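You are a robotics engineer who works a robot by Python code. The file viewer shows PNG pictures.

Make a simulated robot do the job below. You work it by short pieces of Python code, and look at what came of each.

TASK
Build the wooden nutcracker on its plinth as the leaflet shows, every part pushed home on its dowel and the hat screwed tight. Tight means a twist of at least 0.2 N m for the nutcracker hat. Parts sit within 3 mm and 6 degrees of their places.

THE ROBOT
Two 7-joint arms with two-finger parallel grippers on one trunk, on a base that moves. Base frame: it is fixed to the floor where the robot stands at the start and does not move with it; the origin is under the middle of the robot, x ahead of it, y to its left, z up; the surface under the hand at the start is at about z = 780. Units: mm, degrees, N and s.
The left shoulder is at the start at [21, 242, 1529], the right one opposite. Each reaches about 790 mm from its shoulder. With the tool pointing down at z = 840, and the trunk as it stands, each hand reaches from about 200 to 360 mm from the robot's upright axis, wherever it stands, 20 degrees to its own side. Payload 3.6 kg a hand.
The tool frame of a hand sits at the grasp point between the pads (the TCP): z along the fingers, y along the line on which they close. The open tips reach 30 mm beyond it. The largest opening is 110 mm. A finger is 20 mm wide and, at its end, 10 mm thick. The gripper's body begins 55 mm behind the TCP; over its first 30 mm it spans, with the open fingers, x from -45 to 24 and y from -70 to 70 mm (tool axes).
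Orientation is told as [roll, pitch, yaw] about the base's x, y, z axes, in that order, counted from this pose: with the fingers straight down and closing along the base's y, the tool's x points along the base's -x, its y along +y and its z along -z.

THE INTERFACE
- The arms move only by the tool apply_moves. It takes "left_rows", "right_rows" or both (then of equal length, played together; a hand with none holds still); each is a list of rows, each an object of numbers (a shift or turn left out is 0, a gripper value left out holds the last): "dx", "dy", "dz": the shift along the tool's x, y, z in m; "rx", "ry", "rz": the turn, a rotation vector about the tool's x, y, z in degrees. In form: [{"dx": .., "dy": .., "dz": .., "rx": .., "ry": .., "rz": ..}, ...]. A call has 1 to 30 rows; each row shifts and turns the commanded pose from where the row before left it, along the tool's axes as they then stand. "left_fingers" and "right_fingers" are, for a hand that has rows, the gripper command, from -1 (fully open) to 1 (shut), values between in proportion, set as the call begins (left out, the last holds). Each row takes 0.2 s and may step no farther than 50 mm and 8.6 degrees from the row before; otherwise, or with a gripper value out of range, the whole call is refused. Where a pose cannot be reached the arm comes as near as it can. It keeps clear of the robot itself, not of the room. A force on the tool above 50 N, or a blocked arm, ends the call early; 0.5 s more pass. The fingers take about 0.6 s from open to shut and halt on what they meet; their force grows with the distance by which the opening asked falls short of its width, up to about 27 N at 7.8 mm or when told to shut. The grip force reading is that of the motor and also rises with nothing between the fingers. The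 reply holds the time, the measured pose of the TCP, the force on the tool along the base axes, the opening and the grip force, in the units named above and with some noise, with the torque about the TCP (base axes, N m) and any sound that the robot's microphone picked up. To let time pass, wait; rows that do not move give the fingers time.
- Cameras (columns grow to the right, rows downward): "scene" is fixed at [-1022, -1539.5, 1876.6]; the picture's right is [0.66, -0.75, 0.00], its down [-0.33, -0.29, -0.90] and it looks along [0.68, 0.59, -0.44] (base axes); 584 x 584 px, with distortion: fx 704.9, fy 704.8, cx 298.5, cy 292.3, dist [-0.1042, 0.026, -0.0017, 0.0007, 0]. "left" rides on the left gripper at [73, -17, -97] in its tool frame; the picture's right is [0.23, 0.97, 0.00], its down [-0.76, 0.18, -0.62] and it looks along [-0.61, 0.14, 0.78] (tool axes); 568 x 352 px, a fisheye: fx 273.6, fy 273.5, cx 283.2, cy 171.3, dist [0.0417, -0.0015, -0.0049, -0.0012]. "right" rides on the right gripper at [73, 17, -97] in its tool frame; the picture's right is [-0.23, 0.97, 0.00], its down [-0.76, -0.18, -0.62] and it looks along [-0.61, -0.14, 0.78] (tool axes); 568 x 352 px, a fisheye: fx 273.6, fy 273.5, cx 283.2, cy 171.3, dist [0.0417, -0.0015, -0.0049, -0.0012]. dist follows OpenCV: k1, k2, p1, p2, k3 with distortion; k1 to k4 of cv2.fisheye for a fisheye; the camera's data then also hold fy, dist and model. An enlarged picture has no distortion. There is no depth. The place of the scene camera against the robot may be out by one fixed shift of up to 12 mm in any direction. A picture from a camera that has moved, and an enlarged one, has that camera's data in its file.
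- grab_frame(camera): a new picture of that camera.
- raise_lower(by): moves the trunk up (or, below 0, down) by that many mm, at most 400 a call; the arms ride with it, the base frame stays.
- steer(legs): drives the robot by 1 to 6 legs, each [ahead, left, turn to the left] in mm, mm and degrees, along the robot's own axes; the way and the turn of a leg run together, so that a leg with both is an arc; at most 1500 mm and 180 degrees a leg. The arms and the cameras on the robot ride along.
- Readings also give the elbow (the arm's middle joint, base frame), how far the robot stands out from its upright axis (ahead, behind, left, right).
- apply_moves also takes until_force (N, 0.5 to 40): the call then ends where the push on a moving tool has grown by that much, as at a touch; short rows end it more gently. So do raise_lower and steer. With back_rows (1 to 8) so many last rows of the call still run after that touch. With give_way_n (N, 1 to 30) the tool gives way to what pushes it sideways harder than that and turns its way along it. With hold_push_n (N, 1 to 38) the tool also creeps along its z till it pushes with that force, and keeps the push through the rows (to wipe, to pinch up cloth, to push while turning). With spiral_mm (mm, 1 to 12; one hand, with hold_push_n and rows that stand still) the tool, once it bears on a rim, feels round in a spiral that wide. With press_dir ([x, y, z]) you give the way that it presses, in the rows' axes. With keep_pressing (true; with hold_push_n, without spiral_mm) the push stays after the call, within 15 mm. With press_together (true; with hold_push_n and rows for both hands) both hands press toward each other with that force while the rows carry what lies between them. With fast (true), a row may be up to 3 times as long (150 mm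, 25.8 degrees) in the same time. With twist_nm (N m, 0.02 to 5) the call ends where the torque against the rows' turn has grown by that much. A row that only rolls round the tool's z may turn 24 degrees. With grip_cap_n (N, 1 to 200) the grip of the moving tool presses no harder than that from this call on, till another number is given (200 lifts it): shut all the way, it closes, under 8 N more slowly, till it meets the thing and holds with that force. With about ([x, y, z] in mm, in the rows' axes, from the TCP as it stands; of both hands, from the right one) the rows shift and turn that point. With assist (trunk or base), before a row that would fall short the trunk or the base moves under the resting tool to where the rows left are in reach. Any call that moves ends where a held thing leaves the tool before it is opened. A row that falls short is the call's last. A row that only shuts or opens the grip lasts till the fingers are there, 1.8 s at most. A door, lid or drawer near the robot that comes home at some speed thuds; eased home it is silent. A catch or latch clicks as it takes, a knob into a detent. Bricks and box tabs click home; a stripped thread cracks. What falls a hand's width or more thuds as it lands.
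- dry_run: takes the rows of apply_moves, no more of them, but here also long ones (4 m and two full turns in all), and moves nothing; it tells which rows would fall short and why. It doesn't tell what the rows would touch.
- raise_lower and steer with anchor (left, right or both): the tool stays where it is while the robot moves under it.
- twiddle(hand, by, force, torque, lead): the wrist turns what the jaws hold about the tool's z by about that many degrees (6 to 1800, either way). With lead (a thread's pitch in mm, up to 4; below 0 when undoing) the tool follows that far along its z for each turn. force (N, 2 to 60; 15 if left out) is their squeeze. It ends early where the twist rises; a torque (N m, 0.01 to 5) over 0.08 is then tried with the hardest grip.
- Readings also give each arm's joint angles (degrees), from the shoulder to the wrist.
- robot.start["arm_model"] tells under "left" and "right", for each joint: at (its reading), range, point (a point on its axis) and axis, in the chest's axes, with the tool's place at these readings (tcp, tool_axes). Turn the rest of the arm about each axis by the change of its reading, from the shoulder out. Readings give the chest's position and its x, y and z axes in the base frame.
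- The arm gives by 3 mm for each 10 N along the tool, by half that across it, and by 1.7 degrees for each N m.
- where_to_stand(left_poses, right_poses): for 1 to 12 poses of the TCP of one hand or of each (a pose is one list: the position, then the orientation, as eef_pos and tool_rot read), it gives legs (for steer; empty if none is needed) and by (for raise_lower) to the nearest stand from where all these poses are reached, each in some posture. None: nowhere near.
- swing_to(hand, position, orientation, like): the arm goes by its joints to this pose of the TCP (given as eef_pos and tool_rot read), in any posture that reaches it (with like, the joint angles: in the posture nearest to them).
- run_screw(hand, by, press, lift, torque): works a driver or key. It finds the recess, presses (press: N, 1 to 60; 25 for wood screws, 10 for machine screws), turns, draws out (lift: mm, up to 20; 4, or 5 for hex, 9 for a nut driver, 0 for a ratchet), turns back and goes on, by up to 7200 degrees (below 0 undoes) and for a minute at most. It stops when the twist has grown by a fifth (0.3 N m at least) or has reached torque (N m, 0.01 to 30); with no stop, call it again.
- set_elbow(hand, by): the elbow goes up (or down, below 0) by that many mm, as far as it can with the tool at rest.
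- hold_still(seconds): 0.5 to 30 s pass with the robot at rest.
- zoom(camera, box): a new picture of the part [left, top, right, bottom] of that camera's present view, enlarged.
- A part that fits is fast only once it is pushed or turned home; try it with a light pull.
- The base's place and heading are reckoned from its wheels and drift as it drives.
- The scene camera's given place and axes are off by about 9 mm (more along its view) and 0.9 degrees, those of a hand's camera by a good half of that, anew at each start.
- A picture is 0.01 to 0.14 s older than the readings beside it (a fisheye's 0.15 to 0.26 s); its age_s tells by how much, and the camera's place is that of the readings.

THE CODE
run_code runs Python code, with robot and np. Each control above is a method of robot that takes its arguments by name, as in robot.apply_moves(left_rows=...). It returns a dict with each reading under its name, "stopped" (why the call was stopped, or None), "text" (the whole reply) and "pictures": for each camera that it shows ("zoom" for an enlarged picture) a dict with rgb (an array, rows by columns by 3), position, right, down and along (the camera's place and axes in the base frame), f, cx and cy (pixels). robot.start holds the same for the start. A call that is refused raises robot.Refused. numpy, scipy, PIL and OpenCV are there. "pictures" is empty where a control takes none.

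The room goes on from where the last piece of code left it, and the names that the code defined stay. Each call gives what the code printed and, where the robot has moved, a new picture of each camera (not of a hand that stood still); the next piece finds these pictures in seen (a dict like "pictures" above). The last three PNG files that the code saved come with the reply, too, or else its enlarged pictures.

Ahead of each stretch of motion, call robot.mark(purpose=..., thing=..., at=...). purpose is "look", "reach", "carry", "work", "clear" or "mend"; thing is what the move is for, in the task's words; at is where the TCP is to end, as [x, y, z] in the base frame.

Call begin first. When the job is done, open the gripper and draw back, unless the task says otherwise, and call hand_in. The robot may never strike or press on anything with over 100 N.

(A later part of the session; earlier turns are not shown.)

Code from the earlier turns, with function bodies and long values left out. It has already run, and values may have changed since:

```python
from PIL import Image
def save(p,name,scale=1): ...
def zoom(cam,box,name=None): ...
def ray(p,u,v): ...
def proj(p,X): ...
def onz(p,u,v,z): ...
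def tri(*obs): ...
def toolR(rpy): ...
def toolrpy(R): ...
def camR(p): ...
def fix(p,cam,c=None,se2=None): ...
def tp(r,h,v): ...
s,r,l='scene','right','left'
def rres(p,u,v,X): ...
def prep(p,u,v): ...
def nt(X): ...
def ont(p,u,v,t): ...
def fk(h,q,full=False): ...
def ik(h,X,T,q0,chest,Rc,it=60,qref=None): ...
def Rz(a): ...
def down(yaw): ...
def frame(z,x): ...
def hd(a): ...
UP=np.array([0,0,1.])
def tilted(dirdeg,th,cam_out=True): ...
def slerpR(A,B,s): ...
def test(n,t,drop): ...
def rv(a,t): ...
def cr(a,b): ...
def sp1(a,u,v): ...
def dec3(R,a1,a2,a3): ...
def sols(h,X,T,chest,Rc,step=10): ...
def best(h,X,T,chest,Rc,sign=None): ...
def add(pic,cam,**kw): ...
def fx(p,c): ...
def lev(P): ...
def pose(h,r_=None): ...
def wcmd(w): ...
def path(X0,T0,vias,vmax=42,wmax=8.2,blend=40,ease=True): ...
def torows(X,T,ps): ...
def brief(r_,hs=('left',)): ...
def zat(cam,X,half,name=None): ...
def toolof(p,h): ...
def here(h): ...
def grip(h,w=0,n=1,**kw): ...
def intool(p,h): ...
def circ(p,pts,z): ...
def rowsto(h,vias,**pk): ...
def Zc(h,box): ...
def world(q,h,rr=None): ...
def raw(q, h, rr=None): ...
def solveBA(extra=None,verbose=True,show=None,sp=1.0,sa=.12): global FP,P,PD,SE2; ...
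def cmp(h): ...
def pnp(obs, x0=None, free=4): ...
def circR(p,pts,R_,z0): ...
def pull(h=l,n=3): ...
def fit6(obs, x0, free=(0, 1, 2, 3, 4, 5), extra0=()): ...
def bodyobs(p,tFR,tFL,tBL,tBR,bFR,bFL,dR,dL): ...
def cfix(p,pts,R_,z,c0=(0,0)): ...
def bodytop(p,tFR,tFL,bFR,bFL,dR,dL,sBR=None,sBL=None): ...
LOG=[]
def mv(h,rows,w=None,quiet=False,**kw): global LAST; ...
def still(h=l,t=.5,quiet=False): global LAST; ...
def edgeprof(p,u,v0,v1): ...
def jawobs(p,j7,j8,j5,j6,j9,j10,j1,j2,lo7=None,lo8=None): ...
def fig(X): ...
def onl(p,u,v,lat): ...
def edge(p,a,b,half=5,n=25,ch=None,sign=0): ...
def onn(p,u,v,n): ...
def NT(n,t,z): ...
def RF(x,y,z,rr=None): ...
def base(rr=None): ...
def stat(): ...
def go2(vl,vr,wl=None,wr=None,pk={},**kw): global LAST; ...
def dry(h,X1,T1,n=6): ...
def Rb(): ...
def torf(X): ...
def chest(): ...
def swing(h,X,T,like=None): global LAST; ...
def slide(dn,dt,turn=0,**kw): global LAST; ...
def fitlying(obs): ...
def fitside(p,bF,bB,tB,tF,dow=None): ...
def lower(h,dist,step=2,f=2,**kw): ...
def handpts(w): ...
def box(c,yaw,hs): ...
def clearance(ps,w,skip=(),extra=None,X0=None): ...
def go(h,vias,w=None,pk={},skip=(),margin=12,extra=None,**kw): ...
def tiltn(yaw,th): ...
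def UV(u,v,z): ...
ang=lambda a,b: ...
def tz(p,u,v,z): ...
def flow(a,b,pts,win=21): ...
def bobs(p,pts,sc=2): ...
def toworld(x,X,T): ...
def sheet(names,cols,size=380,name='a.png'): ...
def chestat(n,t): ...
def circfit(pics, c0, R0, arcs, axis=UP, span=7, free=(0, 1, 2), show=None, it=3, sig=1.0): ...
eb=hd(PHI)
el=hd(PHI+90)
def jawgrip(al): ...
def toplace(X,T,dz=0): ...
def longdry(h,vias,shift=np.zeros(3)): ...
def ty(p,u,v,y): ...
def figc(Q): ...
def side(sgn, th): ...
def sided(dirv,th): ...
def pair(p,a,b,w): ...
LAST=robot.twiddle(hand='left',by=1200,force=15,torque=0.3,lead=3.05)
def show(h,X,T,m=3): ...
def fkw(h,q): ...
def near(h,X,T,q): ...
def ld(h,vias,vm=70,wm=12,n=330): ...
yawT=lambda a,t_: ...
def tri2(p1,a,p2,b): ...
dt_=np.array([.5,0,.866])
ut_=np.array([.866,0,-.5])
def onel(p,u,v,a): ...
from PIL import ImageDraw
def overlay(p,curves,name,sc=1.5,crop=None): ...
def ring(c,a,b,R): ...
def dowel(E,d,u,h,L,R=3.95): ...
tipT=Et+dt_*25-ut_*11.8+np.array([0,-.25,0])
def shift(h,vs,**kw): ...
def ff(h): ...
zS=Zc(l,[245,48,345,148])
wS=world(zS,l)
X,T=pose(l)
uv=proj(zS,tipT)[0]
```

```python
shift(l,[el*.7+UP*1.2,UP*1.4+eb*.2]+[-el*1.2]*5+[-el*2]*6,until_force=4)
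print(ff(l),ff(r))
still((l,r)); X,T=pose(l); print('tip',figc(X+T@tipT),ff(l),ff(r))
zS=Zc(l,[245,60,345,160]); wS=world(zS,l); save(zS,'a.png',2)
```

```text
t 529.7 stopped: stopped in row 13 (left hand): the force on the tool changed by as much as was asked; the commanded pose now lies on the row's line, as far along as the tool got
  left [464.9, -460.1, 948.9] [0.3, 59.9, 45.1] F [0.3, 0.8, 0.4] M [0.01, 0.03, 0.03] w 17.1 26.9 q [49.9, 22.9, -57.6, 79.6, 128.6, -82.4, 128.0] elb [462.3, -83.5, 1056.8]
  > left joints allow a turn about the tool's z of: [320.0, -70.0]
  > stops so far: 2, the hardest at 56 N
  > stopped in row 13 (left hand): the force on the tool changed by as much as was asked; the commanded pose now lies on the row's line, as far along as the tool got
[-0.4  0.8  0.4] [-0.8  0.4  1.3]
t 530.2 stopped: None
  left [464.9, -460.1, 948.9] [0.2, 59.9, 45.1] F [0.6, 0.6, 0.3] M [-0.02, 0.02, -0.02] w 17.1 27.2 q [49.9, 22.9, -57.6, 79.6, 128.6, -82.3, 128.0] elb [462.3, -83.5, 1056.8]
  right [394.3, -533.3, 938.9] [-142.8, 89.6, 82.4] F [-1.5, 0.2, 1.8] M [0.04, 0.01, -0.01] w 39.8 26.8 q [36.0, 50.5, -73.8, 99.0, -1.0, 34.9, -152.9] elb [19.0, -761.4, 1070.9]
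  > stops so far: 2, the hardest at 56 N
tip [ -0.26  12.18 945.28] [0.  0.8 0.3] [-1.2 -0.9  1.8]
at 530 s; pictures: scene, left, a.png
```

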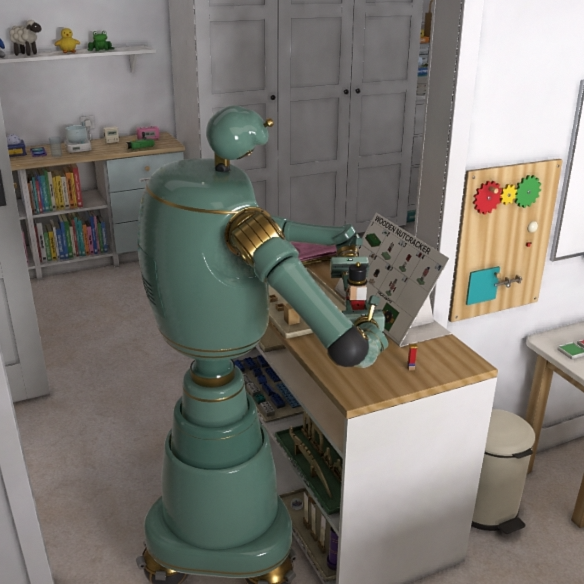

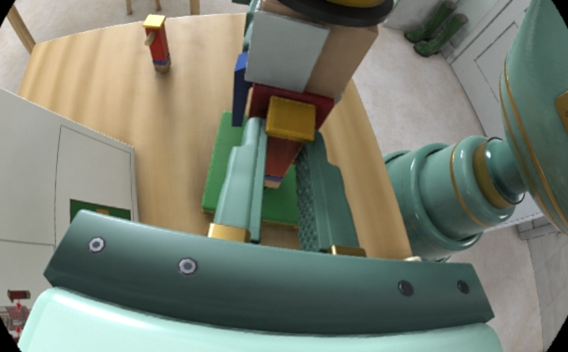

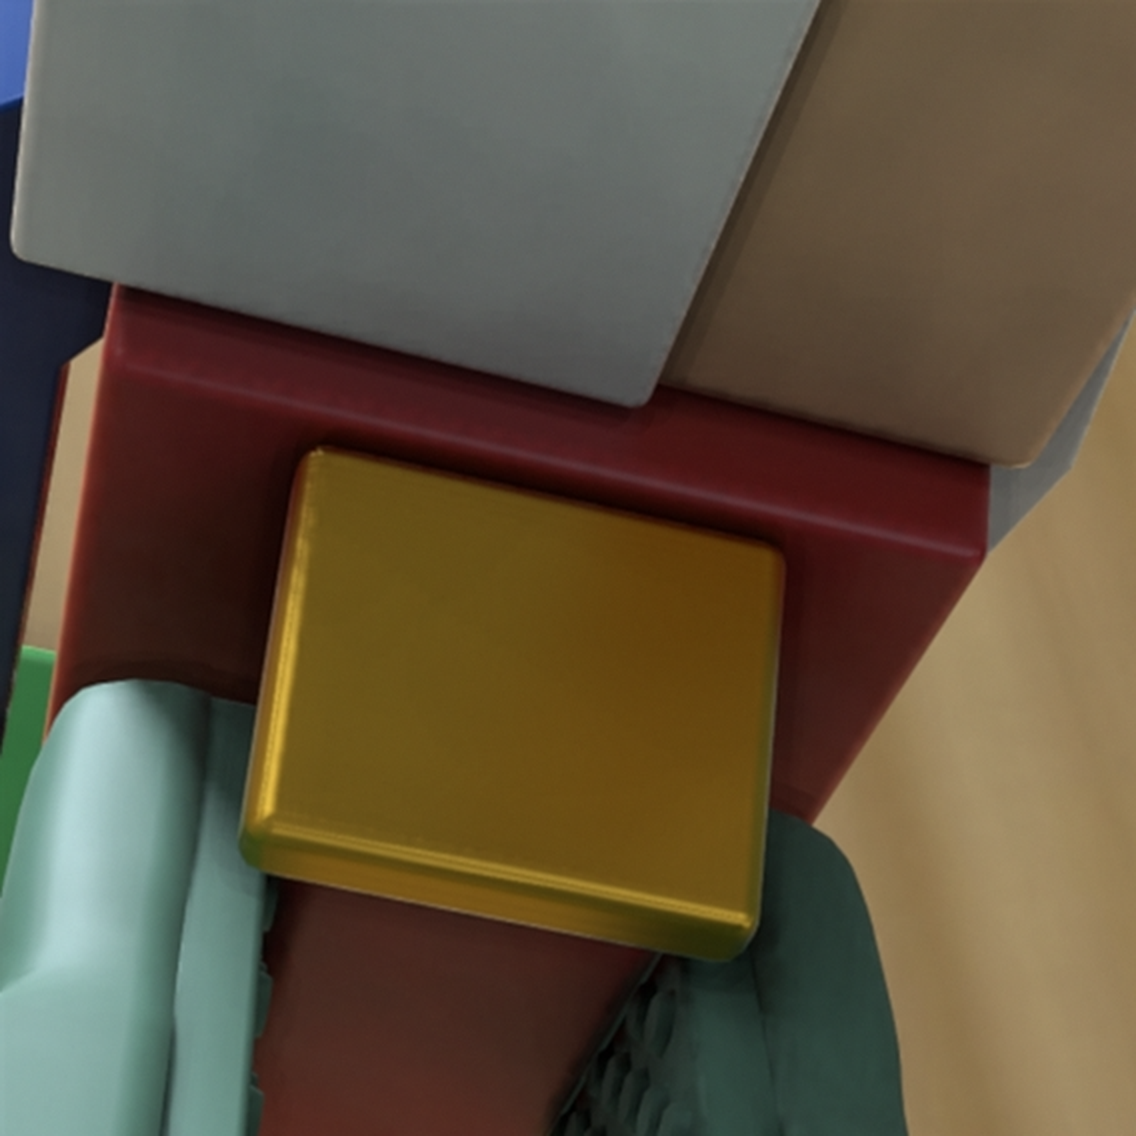

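```python
def shift2(vl,vr,**kw):
    global LAST
    a={}
    for h,vs in ((l,vl),(r,vr)):
        X,T=pose(h); a[h+'_rows']=[dict(zip(('dx','dy','dz'),map(float,T.T@np.array(v,float)/1000))) for v in vs]
    LAST=robot.apply_moves(**a,**kw); LOG.append(LAST['text']); brief(LAST,(l,r)); print('F',ff(l),ff(r)); return LAST
robot.mark(purpose='work',thing='nutcracker arm',at=[float(v) for v in pose(l)[0]-el])
shift2([-el*.7]*9,[el*.7]*9,until_force=15)
still((l,r)); X,T=pose(l); print('tip',figc(X+T@tipT),ff(l),ff(r))
zS=Zc(l,[245,60,345,160]); wS=world(zS,l); save(zS,'a.png',2)
```

```text
t 532.6 stopped: stopped in row 9 (right hand): the force on the tool changed by as much as was asked; the commanded pose now lies on the row's line, as far along as the tool got
  left [464.8, -459.8, 949.3] [0.3, 59.6, 45.6] F [2.1, -0.4, 0.3] M [0.01, -0.03, 0.01] w 17.1 26.9 q [49.9, 23.2, -57.7, 80.1, 128.2, -81.9, 128.4] elb [462.6, -77.7, 1061.4]
  right [394.4, -533.3, 938.9] [-147.1, 89.8, 78.1] F [-2.5, -0.6, 2.0] M [-0.03, 0.03, 0.04] w 39.8 26.9 q [35.9, 50.4, -73.7, 98.9, -1.4, 35.0, -152.6] elb [19.0, -761.4, 1070.9]
  > left joints allow a turn about the tool's z of: [320.0, -70.0]
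  > right joints allow a turn about the tool's z of: [360.0, -60.0]
  > stops so far: 2, the hardest at 56 N
  > stopped in row 9 (right hand): the force on the tool changed by as much as was asked; the commanded pose now lies on the row's line, as far along as the tool got
F [1.8 1.2 0.3] [-1.3 -2.2  2. ]
t 533.1 stopped: None
  left [464.7, -459.7, 949.3] [0.4, 59.6, 45.4] F [0.4, -0.5, -1.1] M [0.0, -0.03, 0.0] w 17.1 26.9 q [49.9, 23.2, -57.7, 80.1, 128.2, -82.0, 128.4] elb [461.1, -80.1, 1059.6]
  right [394.2, -533.1, 938.9] [-166.8, 89.7, 58.3] F [0.5, -1.0, 2.5] M [-0.01, -0.03, 0.0] w 39.8 27.2 q [35.7, 50.5, -73.5, 99.1, -1.3, 34.7, -152.8] elb [19.0, -761.4, 1070.9]
  > stops so far: 2, the hardest at 56 N
tip [ -0.57  12.34 945.42] [ 0.6 -0.1 -1.1] [ 1.1 -0.4  2.5]
at 533 s; pictures: scene, right, a.png
```

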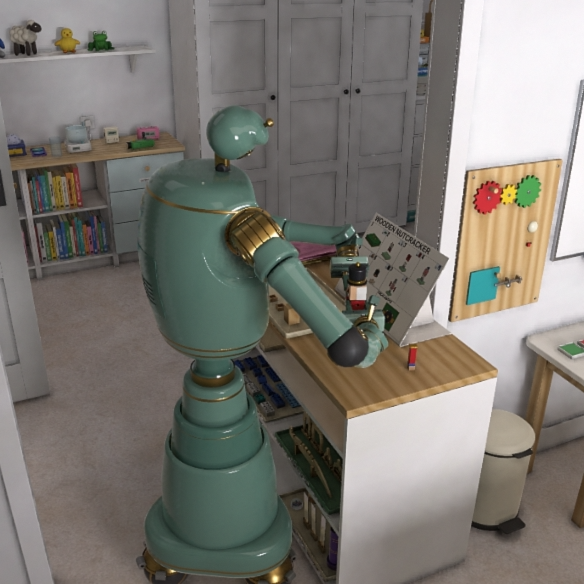

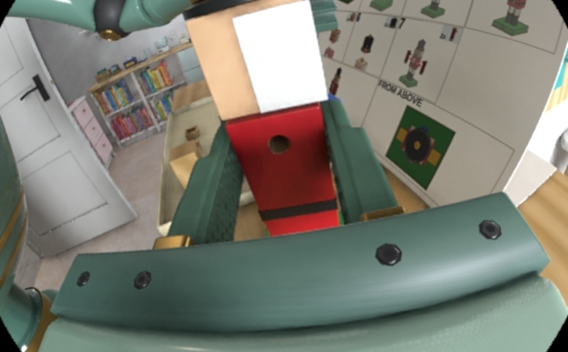

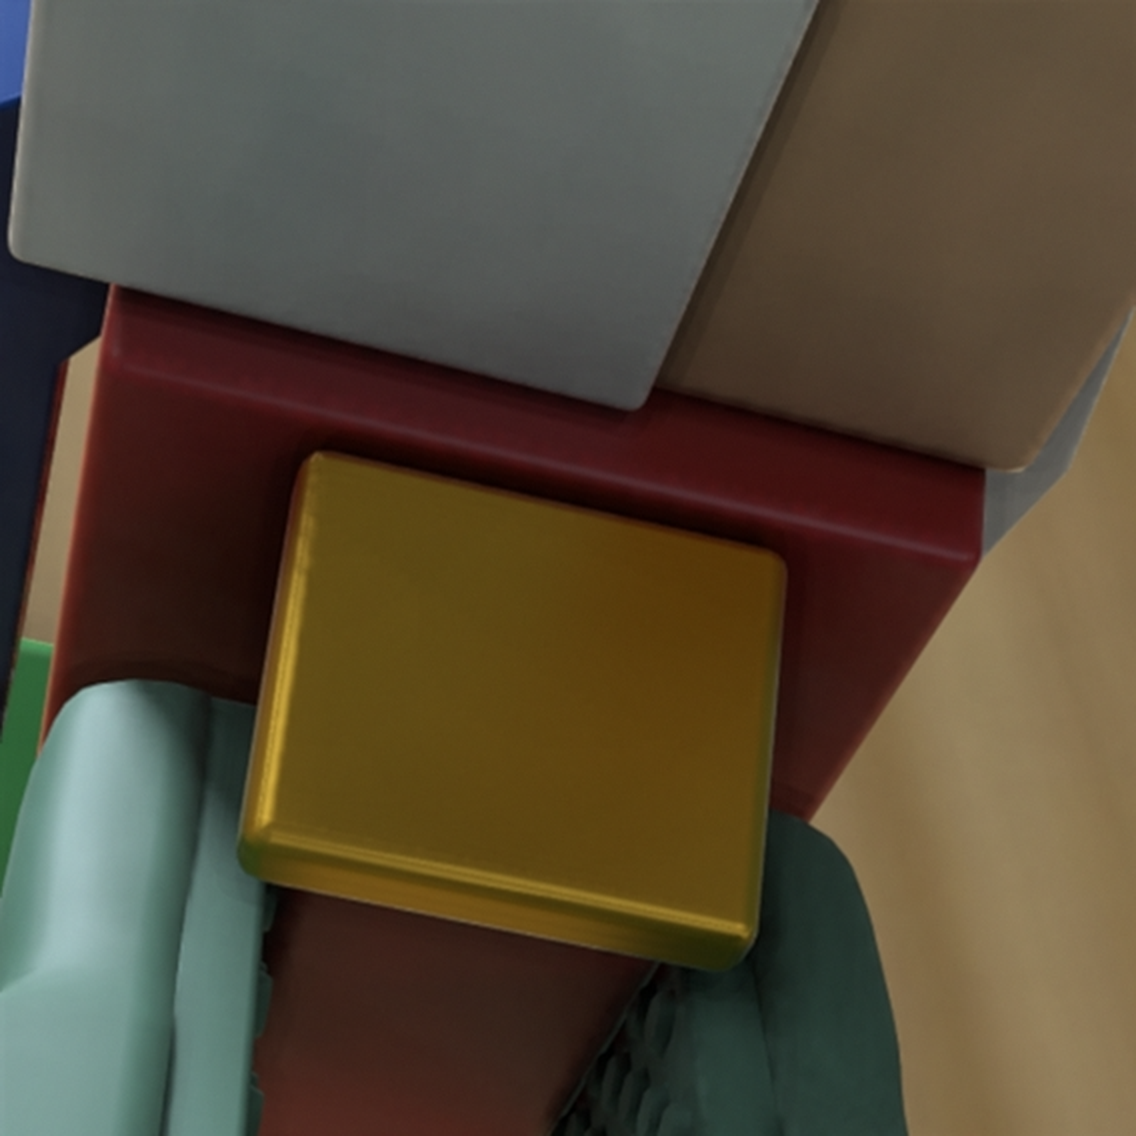

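```python
for i,t_ in enumerate(LOG):
    if 'heard' in t_:
        ln=t_.split('\n'); print(i,[x for x in ln if x.startswith(('time','left_eef','left_ft_force','right_ft_force','right_eef')) or 'heard' in x or 'stopped' in x or 'sank' in x or 'spiral' in x])
print(len(LOG))
import os; print(sorted(os.listdir('.'))[-60:])
zoom('right',[320,0,400,60],'a.png'); zoom('scene',[365,205,455,345],'b.png')
```

```text
33 ['time: 132.8', 'left_eef_pos: [499.5, -299.7, 826.7]', 'left_ft_force: [-0.7, 0.6, 0.0]', 'right_eef_pos: [197.1, -906.7, 841.9]', 'right_ft_force: [-0.3, -0.2, -0.2]', 'heard: thud, thud, thud, thud']
229
['.link', '.mark', '.new', '.shown', 'a.png', 'b.png', 'c.png', 'l.png', 'now.json', 'pics', 'printed.txt', 'r.png', 's.png']
at 533 s; pictures: a.png, b.png
```

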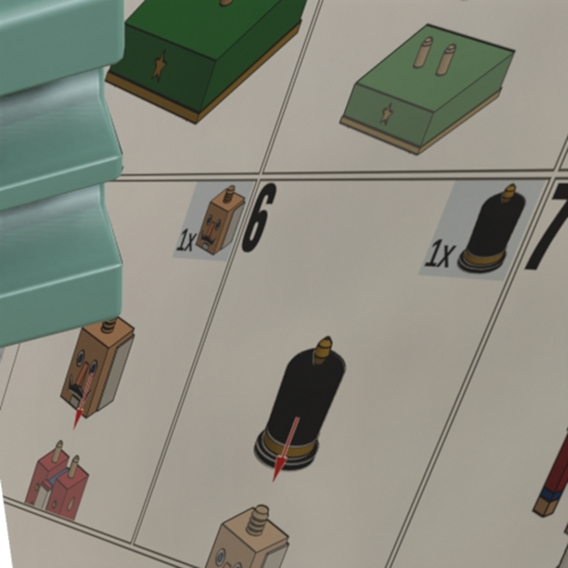

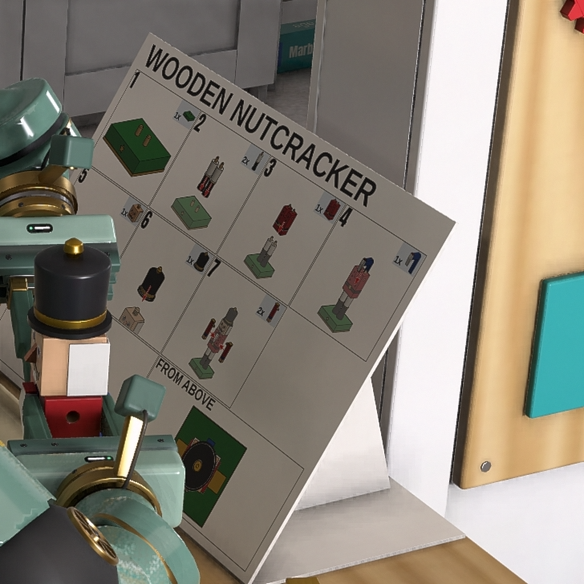

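```python
std=('left_','right_','trunk','robot x','stands','chest','stops so far','left joints','right joints')
for i,t_ in enumerate(LOG[:36]):
    ln=t_.split('\n'); print(i,[x.replace('left_','') for x in ln if x.startswith(('left_eef','left_ft_force','left_tool','left_grip')) or not x.startswith(std)])
```

```text
0 ['time: 87.1', 'eef_pos: [441.2, -501.6, 987.7]', 'tool_rot: [-0.1, -0.3, -42.6]', 'ft_force: [2.9, 3.1, 38.1]', 'grip_width: 45.9']
1 ['time: 87.9', 'eef_pos: [441.2, -501.3, 987.9]', 'tool_rot: [0.0, -0.1, -42.7]', 'ft_force: [0.8, -1.5, 4.4]', 'grip_width: 45.9']
2 ['time: 89.0', 'eef_pos: [441.4, -501.2, 987.8]', 'tool_rot: [0.0, 0.0, -42.7]', 'ft_force: [0.3, -0.2, 0.5]', 'grip_width: 69.7']
3 ['time: 89.7', 'eef_pos: [440.8, -502.5, 964.3]', 'tool_rot: [0.0, 0.0, -42.6]', 'ft_force: [-0.1, 0.2, 0.1]', 'grip_width: 69.7']
4 ['time: 90.7', 'eef_pos: [440.7, -502.3, 964.5]', 'tool_rot: [-0.2, 0.1, -42.1]', 'ft_force: [0.5, 0.2, 1.4]', 'grip_width: 59.9']
5 ['time: 91.8', 'eef_pos: [440.1, -502.0, 967.6]', 'tool_rot: [-0.1, -0.1, -42.0]', 'ft_force: [0.5, -0.1, -0.8]', 'grip_width: 59.9']
6 ['time: 93.9', 'eef_pos: [440.1, -502.0, 967.5]', 'tool_rot: [0.1, -0.1, -42.1]', 'ft_force: [1.3, -0.2, -1.1]', 'grip_width: 59.9']
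7 ['time: 96.1', 'eef_pos: [440.9, -501.1, 964.6]', 'tool_rot: [0.1, -0.2, -42.1]', 'ft_force: [1.7, 0.3, 15.7]', 'grip_width: 59.9']
8 ['time: 96.5', 'eef_pos: [441.3, -501.4, 964.6]', 'tool_rot: [0.1, 0.0, -42.2]', 'ft_force: [0.7, 1.6, 6.6]', 'grip_width: 59.9']
9 ['time: 97.7', 'eef_pos: [441.2, -501.3, 964.9]', 'tool_rot: [-0.1, -0.1, -42.1]', 'ft_force: [0.2, 0.0, 0.1]', 'grip_width: 69.9']
10 ['time: 98.5', 'eef_pos: [450.9, -492.4, 1001.9]', 'tool_rot: [-0.1, -0.1, -42.6]', 'ft_force: [0.5, -0.2, -0.4]', 'grip_width: 69.9']
11 ['time: 99.6', 'eef_pos: [451.2, -492.3, 1001.8]', 'tool_rot: [-0.1, -0.1, -42.6]', 'ft_force: [0.4, 0.8, -0.1]', 'grip_width: 0.0']
12 ['time: 100.1', 'eef_pos: [451.1, -492.2, 1001.6]', 'tool_rot: [-0.1, -0.1, -42.6]', 'ft_force: [-0.7, -0.5, -0.3]', 'grip_width: 0.0']
13 ['time: 102.2', 'eef_pos: [450.5, -492.8, 1000.6]', 'tool_rot: [0.3, -0.4, -42.6]', 'ft_force: [0.2, 3.2, 35.9]', 'grip_width: 0.0']
14 ['time: 103.5', 'eef_pos: [430.1, -513.5, 999.4]', 'tool_rot: [0.1, 0.0, -42.6]', 'ft_force: [0.8, 0.7, 5.8]', 'grip_width: 0.0']
15 ['time: 105.7', 'eef_pos: [430.2, -513.6, 999.0]', 'tool_rot: [0.2, -0.3, -42.7]', 'ft_force: [1.3, 5.1, 35.9]', 'grip_width: 0.0']
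16 ['time: 108.0', 'eef_pos: [457.4, -243.0, 922.9]', 'tool_rot: [0.0, 0.4, -10.0]', 'ft_force: [-0.6, 0.5, -0.2]', 'grip_width: 35.9']
17 ['time: 108.5', 'eef_pos: [457.4, -243.1, 922.7]', 'tool_rot: [0.0, 0.4, -10.0]', 'ft_force: [0.0, 0.9, -0.1]', 'grip_width: 35.9']
18 ['time: 112.0', 'eef_pos: [447.2, -224.7, 878.7]', 'tool_rot: [0.0, 0.3, -114.1]', 'ft_force: [-0.6, -0.6, -0.2]', 'grip_width: 35.9']
19 ['time: 112.5', 'eef_pos: [447.2, -224.5, 878.8]', 'tool_rot: [0.0, 0.3, -114.0]', 'ft_force: [-1.4, -0.4, 0.2]', 'grip_width: 35.9']
20 ['time: 113.5', 'eef_pos: [449.9, -224.7, 847.5]', 'tool_rot: [-0.1, 0.3, -114.0]', 'ft_force: [0.2, 0.9, -0.4]', 'grip_width: 28.0']
21 ['time: 114.0', 'eef_pos: [450.9, -225.5, 848.9]', 'tool_rot: [-0.1, 0.3, -114.0]', 'ft_force: [-0.5, 0.0, -0.4]', 'grip_width: 13.6']
22 ['time: 114.5', 'eef_pos: [450.9, -225.5, 848.9]', 'tool_rot: [-0.1, 0.3, -114.0]', 'ft_force: [0.4, -0.3, 0.7]', 'grip_width: 13.6']
23 ['time: 118.5', 'eef_pos: [465.9, -525.9, 996.4]', 'tool_rot: [0.0, 0.3, 137.8]', 'ft_force: [-0.2, -0.5, -0.4]', 'grip_width: 13.6']
24 ['time: 119.0', 'eef_pos: [466.0, -525.9, 996.7]', 'tool_rot: [0.0, 0.3, 137.8]', 'ft_force: [0.5, 0.9, 0.0]', 'grip_width: 13.6']
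25 ['time: 120.5', 'eef_pos: [462.5, -521.5, 969.6]', 'tool_rot: [0.0, 0.3, 137.8]', 'ft_force: [0.8, 0.0, -0.2]', 'grip_width: 13.6']
26 ['time: 121.0', 'eef_pos: [462.5, -521.4, 969.8]', 'tool_rot: [0.0, 0.3, 137.8]', 'ft_force: [-0.5, -1.0, -0.3]', 'grip_width: 13.6']
27 ['time: 122.2', 'eef_pos: [463.0, -520.7, 966.5]', 'tool_rot: [0.0, 0.3, 137.8]', 'ft_force: [-0.1, 0.3, -0.5]', 'grip_width: 13.6', "stopped in row 3 (left hand): the force on the tool changed by as much as was asked; the commanded pose now lies on the row's line, as far along as the tool got"]
28 ['time: 124.8', 'eef_pos: [463.8, -522.5, 942.1]', 'tool_rot: [0.0, 0.3, 139.2]', 'ft_force: [1.3, -0.6, -0.5]', 'grip_width: 13.6', "stopped in row 11 (left hand): the force on the tool changed by as much as was asked; the commanded pose now lies on the row's line, as far along as the tool got"]
29 ['time: 126.2', 'eef_pos: [463.9, -523.1, 943.0]', 'tool_rot: [0.0, 0.3, 139.1]', 'ft_force: [2.9, -0.3, 11.4]', 'grip_width: 13.6']
30 ['time: 126.5', 'eef_pos: [464.1, -523.1, 943.1]', 'tool_rot: [0.0, 0.3, 139.1]', 'ft_force: [-0.7, -2.1, 6.9]', 'grip_width: 13.6']
31 ['time: 127.6', 'eef_pos: [464.0, -522.9, 943.2]', 'tool_rot: [0.0, 0.2, 139.2]', 'ft_force: [0.1, 0.4, 0.5]', 'grip_width: 35.5']
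32 ['time: 129.2', 'eef_pos: [471.6, -434.3, 999.9]', 'tool_rot: [2.7, 1.6, 134.9]', 'ft_force: [0.3, 0.7, -0.2]', 'grip_width: 36.6', 'stopped in row 7 (left hand): the force on the tool passed its limit at 56 N (the readings are from after the stop); the commanded pose is now the measured one']
33 ['time: 132.8', 'eef_pos: [499.5, -299.7, 826.7]', 'tool_rot: [-0.7, 0.1, 129.7]', 'ft_force: [-0.7, 0.6, 0.0]', 'grip_width: 73.7', 'heard: thud, thud, thud, thud']
34 ['time: 133.3', 'eef_pos: [499.5, -299.8, 827.0]', 'tool_rot: [-0.7, 0.1, 129.7]', 'ft_force: [-0.2, -0.4, -0.5]', 'grip_width: 73.7']
35 ['time: 137.4', 'eef_pos: [413.2, -52.5, 960.1]', 'tool_rot: [0.1, 0.0, -134.0]', 'ft_force: [0.0, -0.9, 0.5]', 'grip_width: 73.7']
at 533 s; pictures: none, as the robot has not moved
```

```python
robot.mark(purpose='work',thing='nutcracker arm',at=[float(v) for v in pose(l)[0]+el*1.5])
shift2([el*.6]*3+[el*0]*3,[-el*.6]*3+[el*0]*3)
X,T=pose(l); print('tip',figc(X+T@tipT))
zS=Zc(l,[245,60,345,160]); wS=world(zS,l); save(zS,'a.png',2)
```

```text
t 534.5 stopped: None
  left [466.9, -459.1, 948.6] [-0.5, 60.1, 44.9] F [1.0, -1.8, -0.6] M [0.07, -0.08, 0.07] w 17.1 26.9 q [49.5, 23.4, -57.3, 80.3, 128.3, -81.7, 127.7] elb [464.2, -79.0, 1057.4]
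  right [393.9, -533.3, 938.8] [-171.8, 89.5, 53.4] F [2.9, 2.3, 1.5] M [0.09, -0.16, 0.02] w 39.8 27.0 q [35.6, 50.5, -73.4, 98.9, -1.5, 35.3, -153.0] elb [19.4, -762.2, 1070.8]
  > left joints allow a turn about the tool's z of: [320.0, -70.0]
  > right joints allow a turn about the tool's z of: [360.0, -60.0]
  > stops so far: 2, the hardest at 56 N
F [ 2.  -0.6 -0.6] [0.4 3.7 1.5]
tip [  0.83  14.29 945.16]
at 535 s; pictures: scene, right, a.png
```

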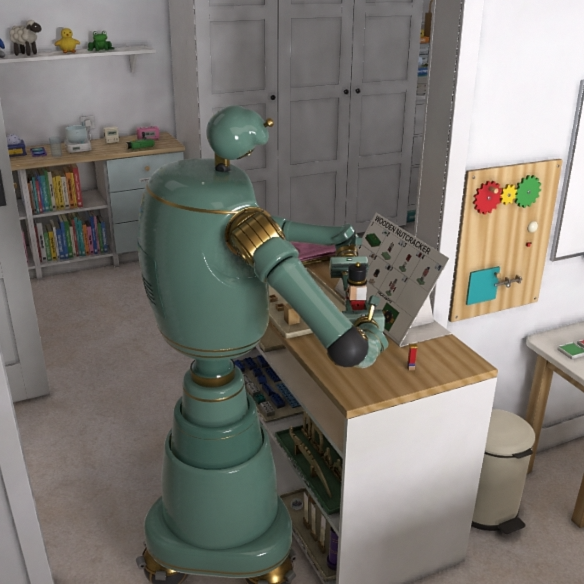

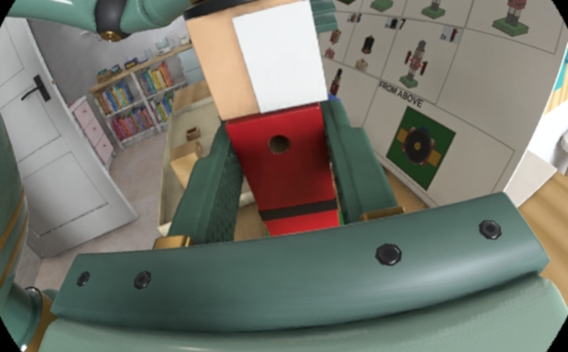

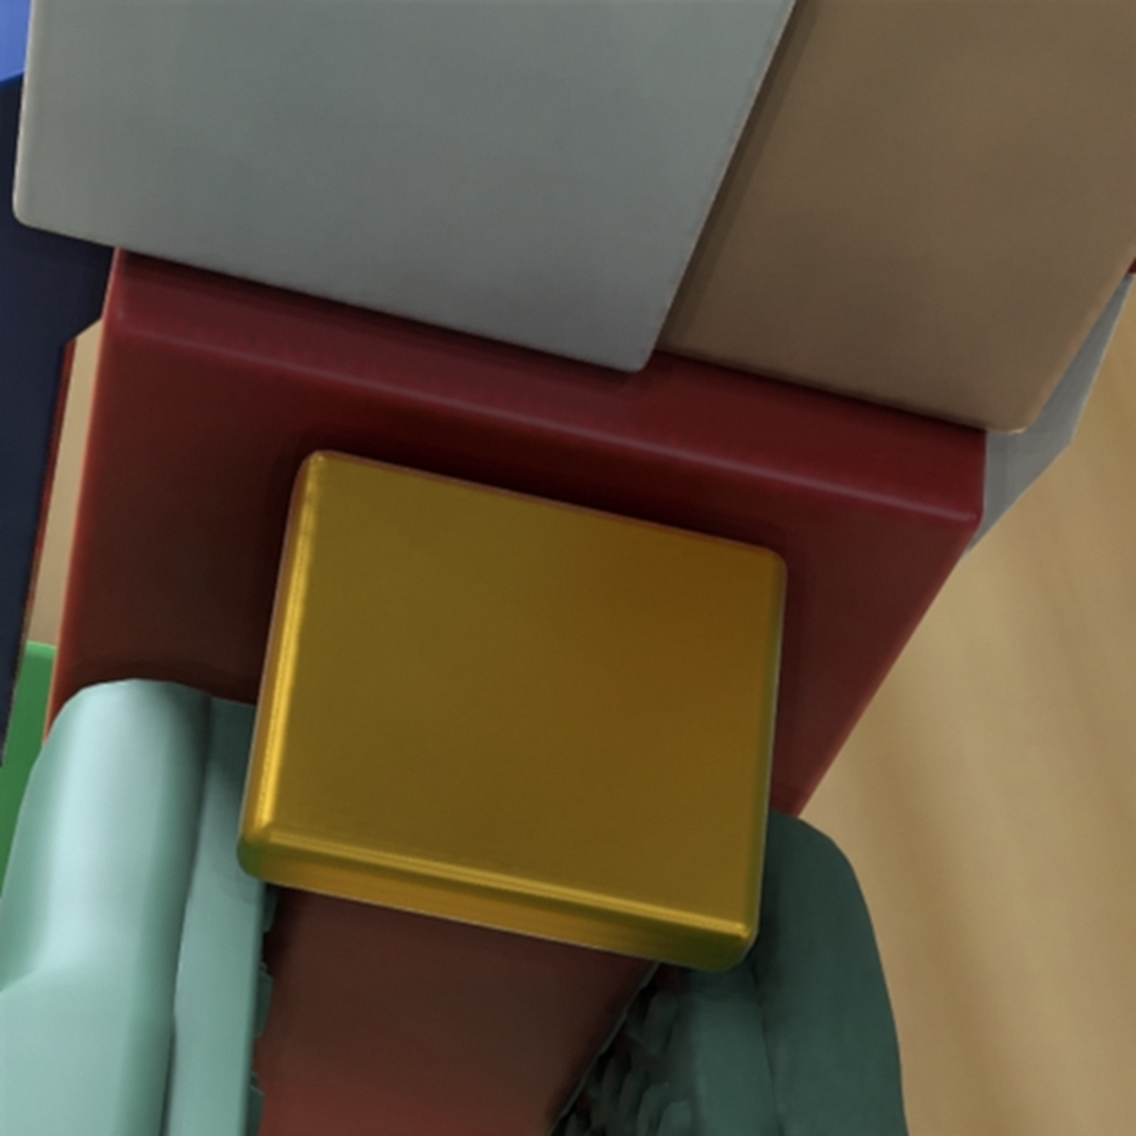

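```python
fs=sorted(os.listdir('pics'))
zs=[f for f in fs if f.endswith('zoom.png')]; print(len(zs))
def sheetf(names,cols,size,name):
    rows=(len(names)+cols-1)//cols; S=Image.new('RGB',(cols*size,rows*size))
    for i,k in enumerate(names):
        im=Image.open('pics/'+k).convert('RGB'); im.thumbnail((size,size)); ImageDraw.Draw(im).text((4,4),k[:3],fill=(255,255,0)); S.paste(im,((i%cols)*size,(i//cols)*size))
    S.save(name)
sheetf(zs[:25],5,280,'a.png'); sheetf(zs[25:50],5,280,'b.png'); sheetf(zs[50:75],5,280,'c.png')
```

```text
262
at 535 s; pictures: a.png, b.png, c.png
```

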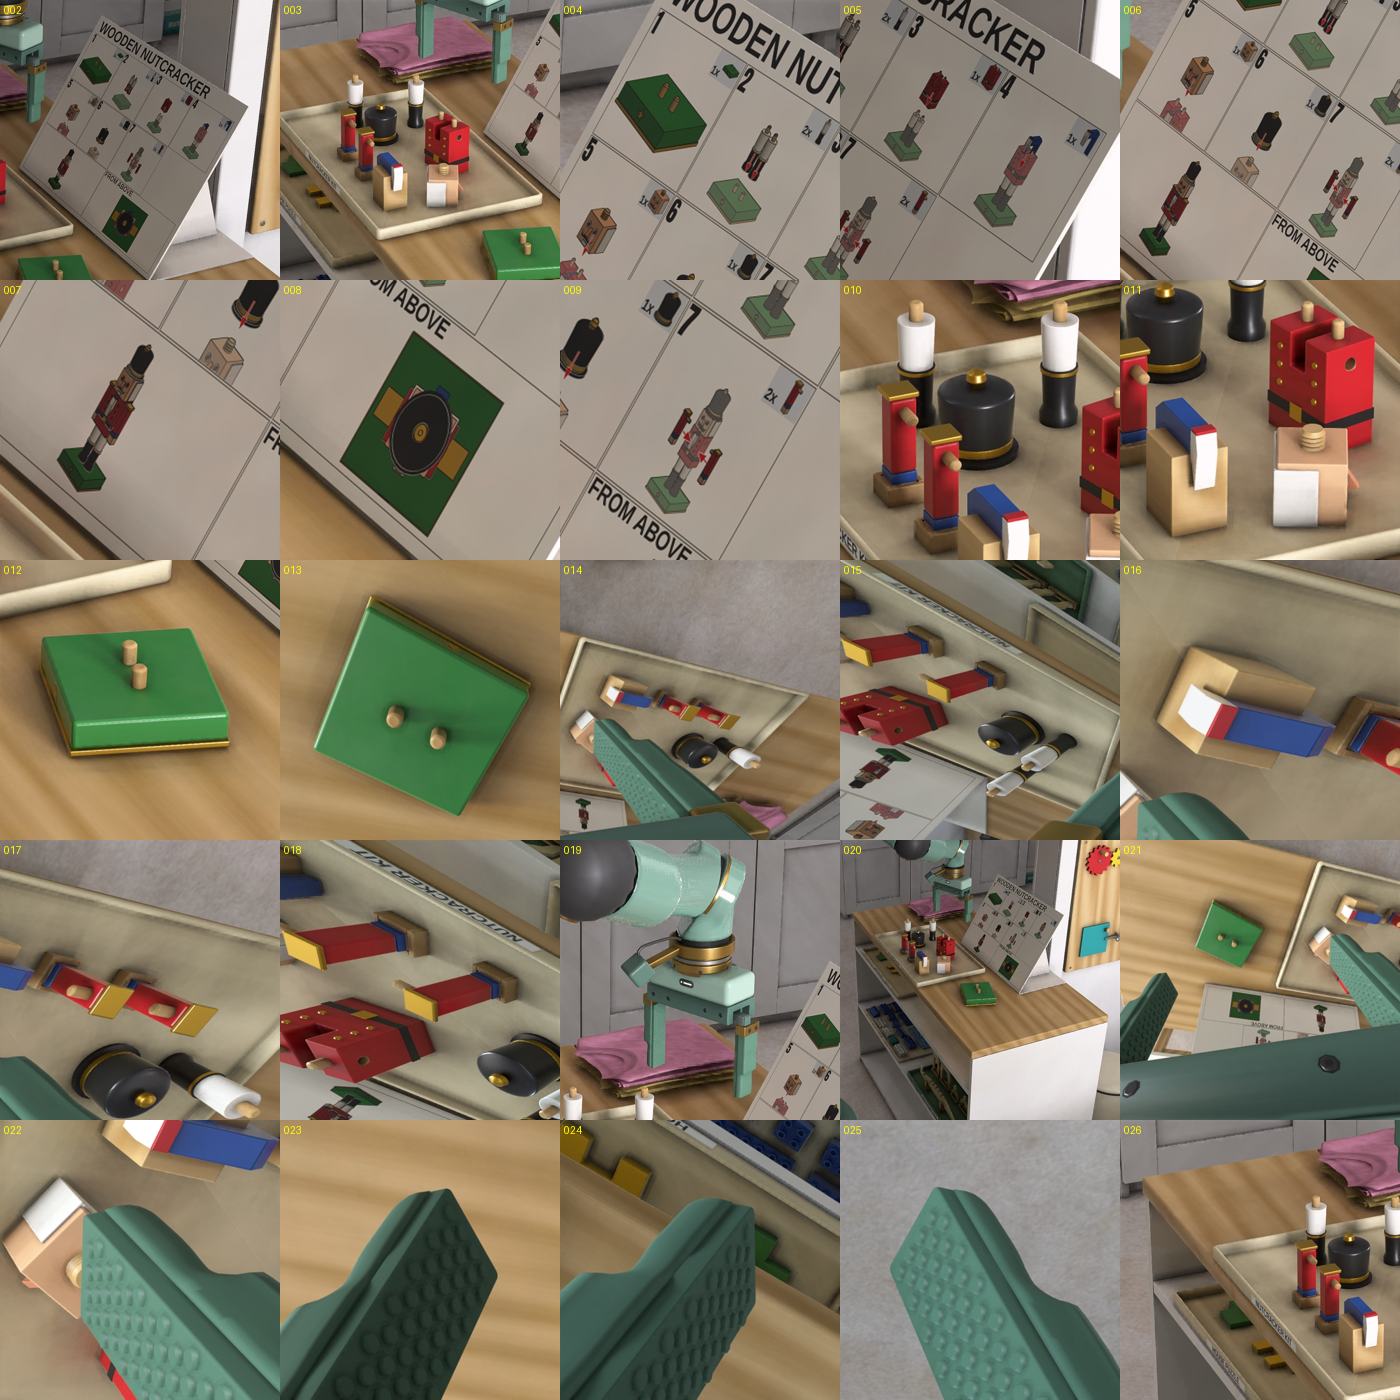

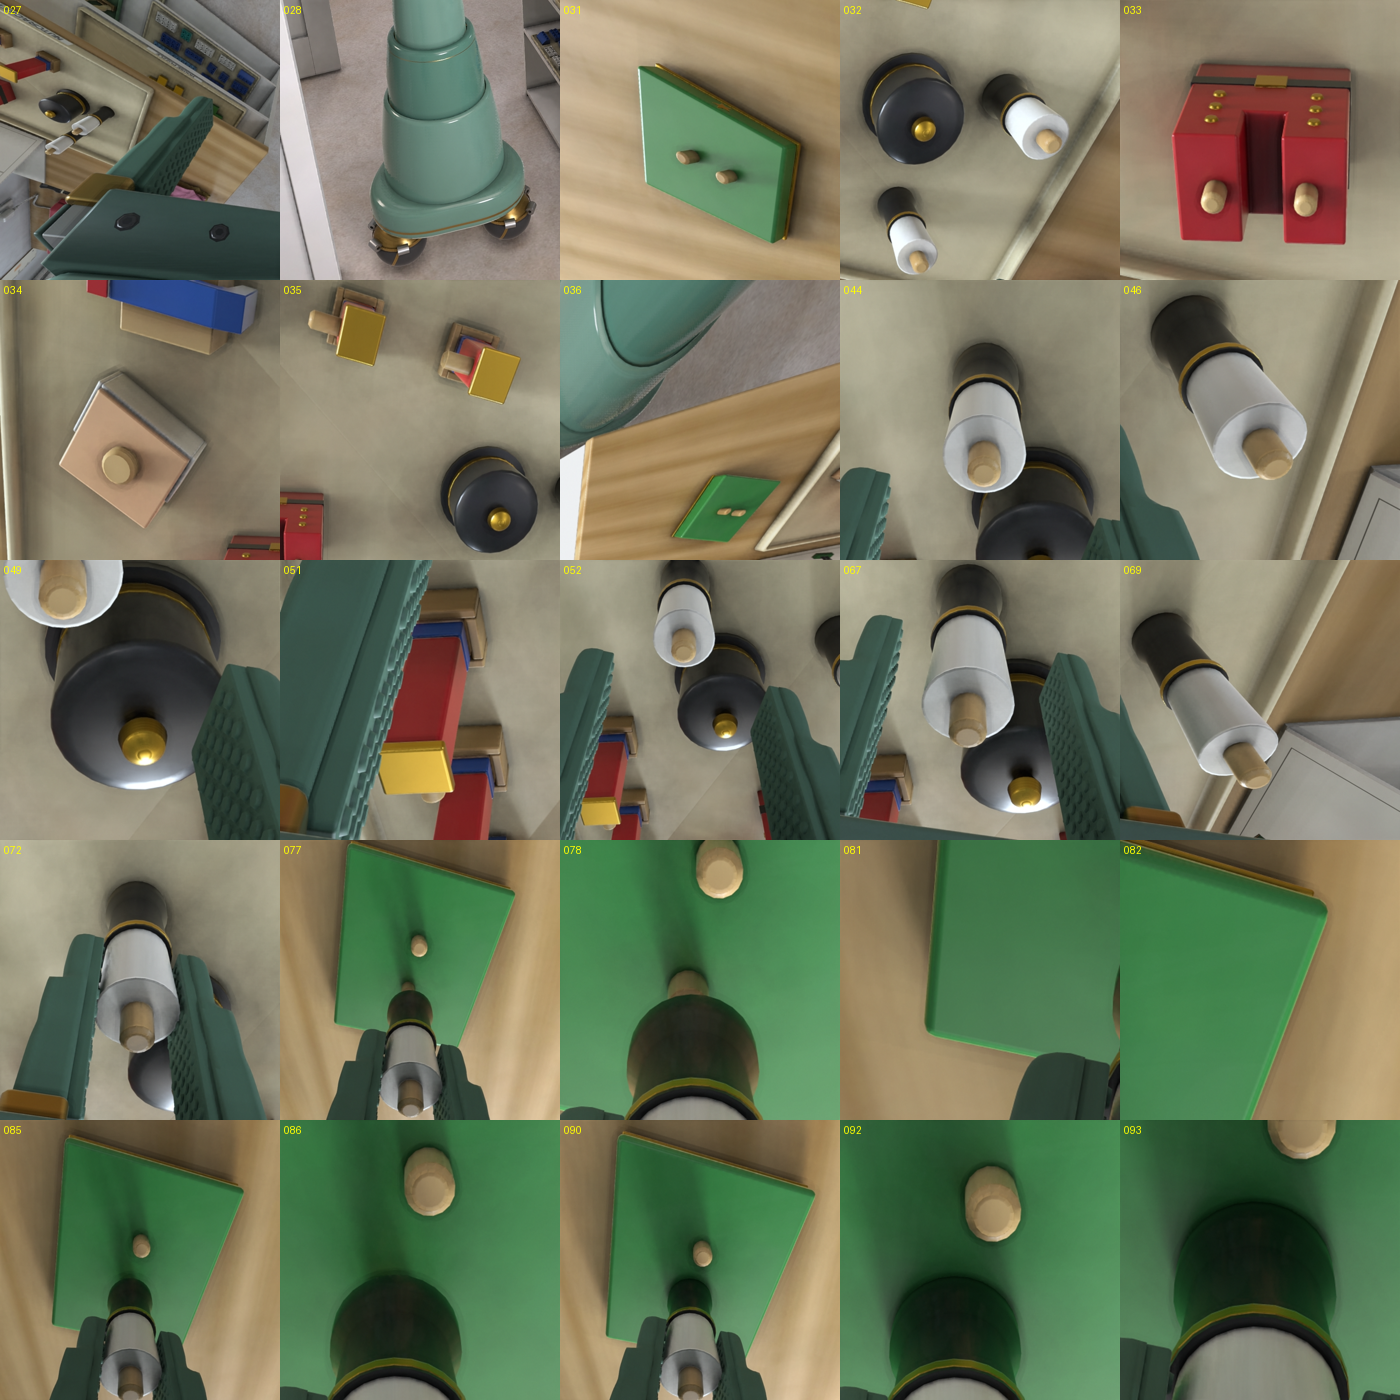

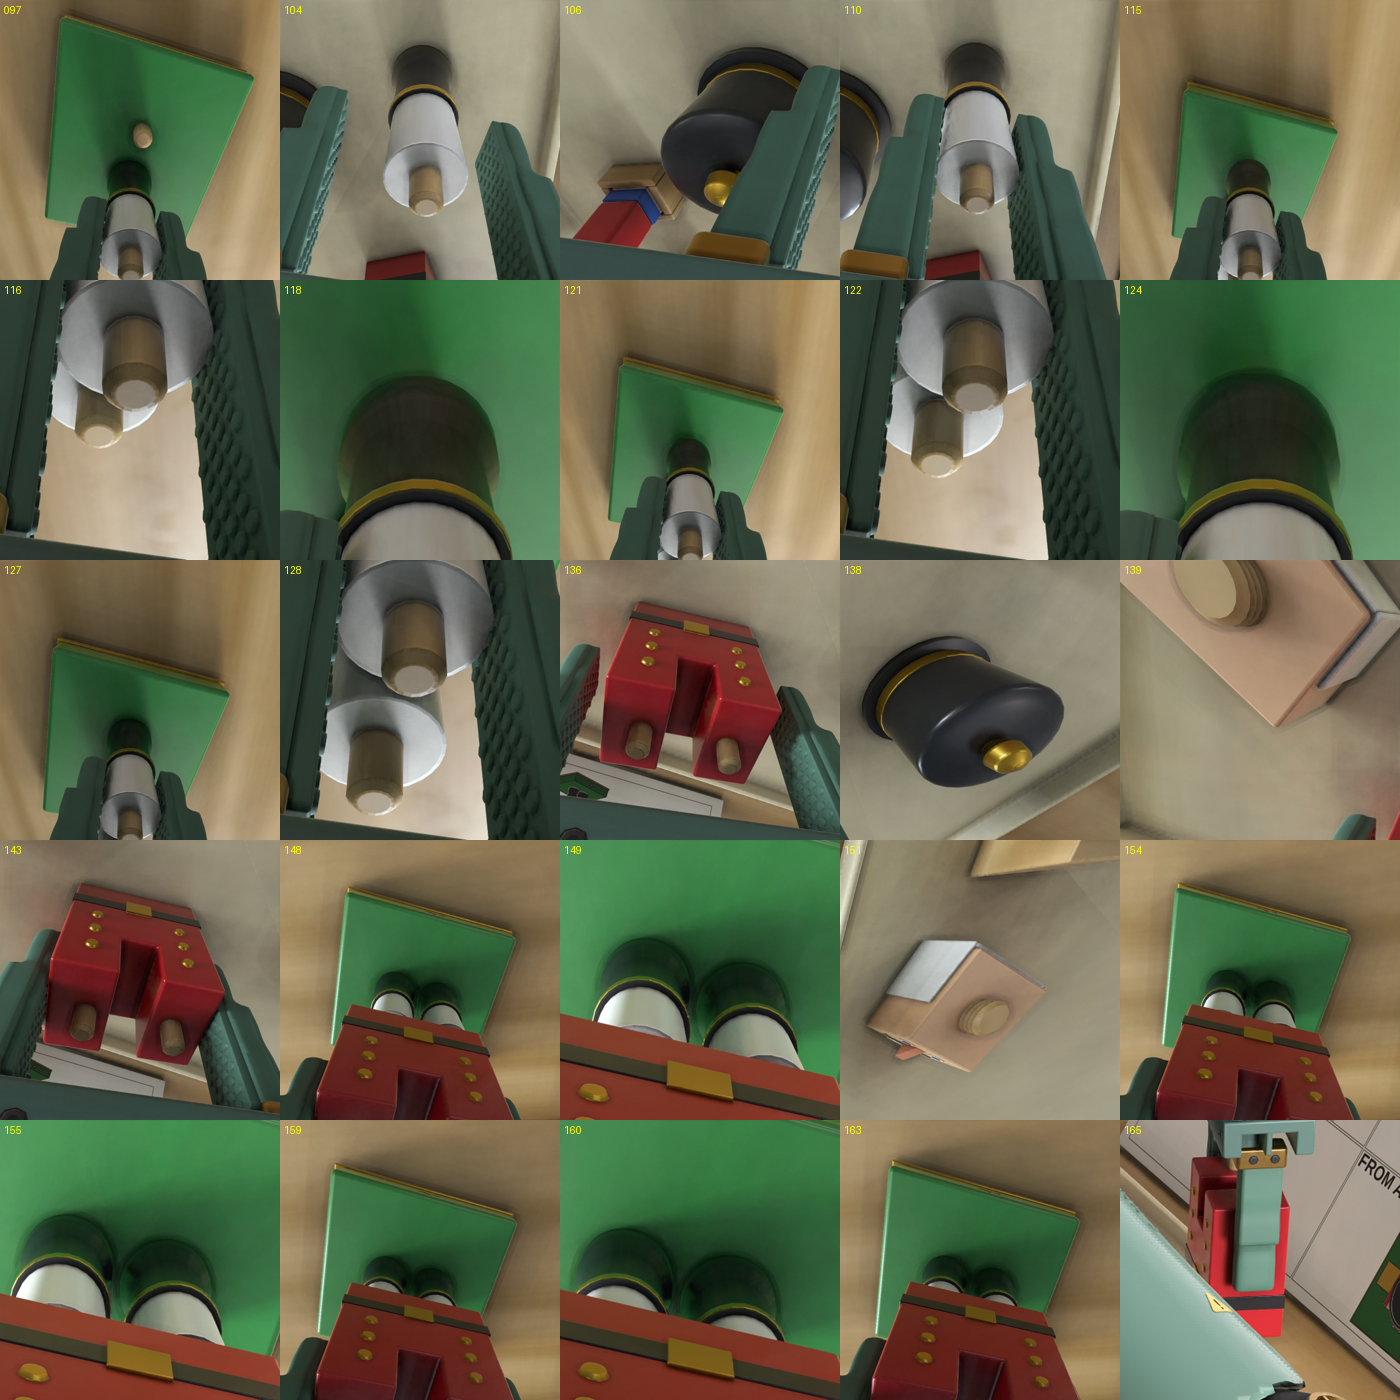

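View pics/012_zoom.png

```text
The path pics/012_zoom.png is not an absolute path, it should start with `/`. Maybe you meant /pics/012_zoom.png?
```

```python
print(os.getcwd())
sheetf(['012_zoom.png','031_zoom.png','013_zoom.png','004_zoom.png'],2,584,'a.png'); sheetf(['005_zoom.png','007_zoom.png','009_zoom.png','008_zoom.png'],2,584,'b.png'); sheetf(zs[75:100],5,280,'c.png')
```

```text
/workdir/runs/start0
at 535 s; pictures: a.png, b.png, c.png
```

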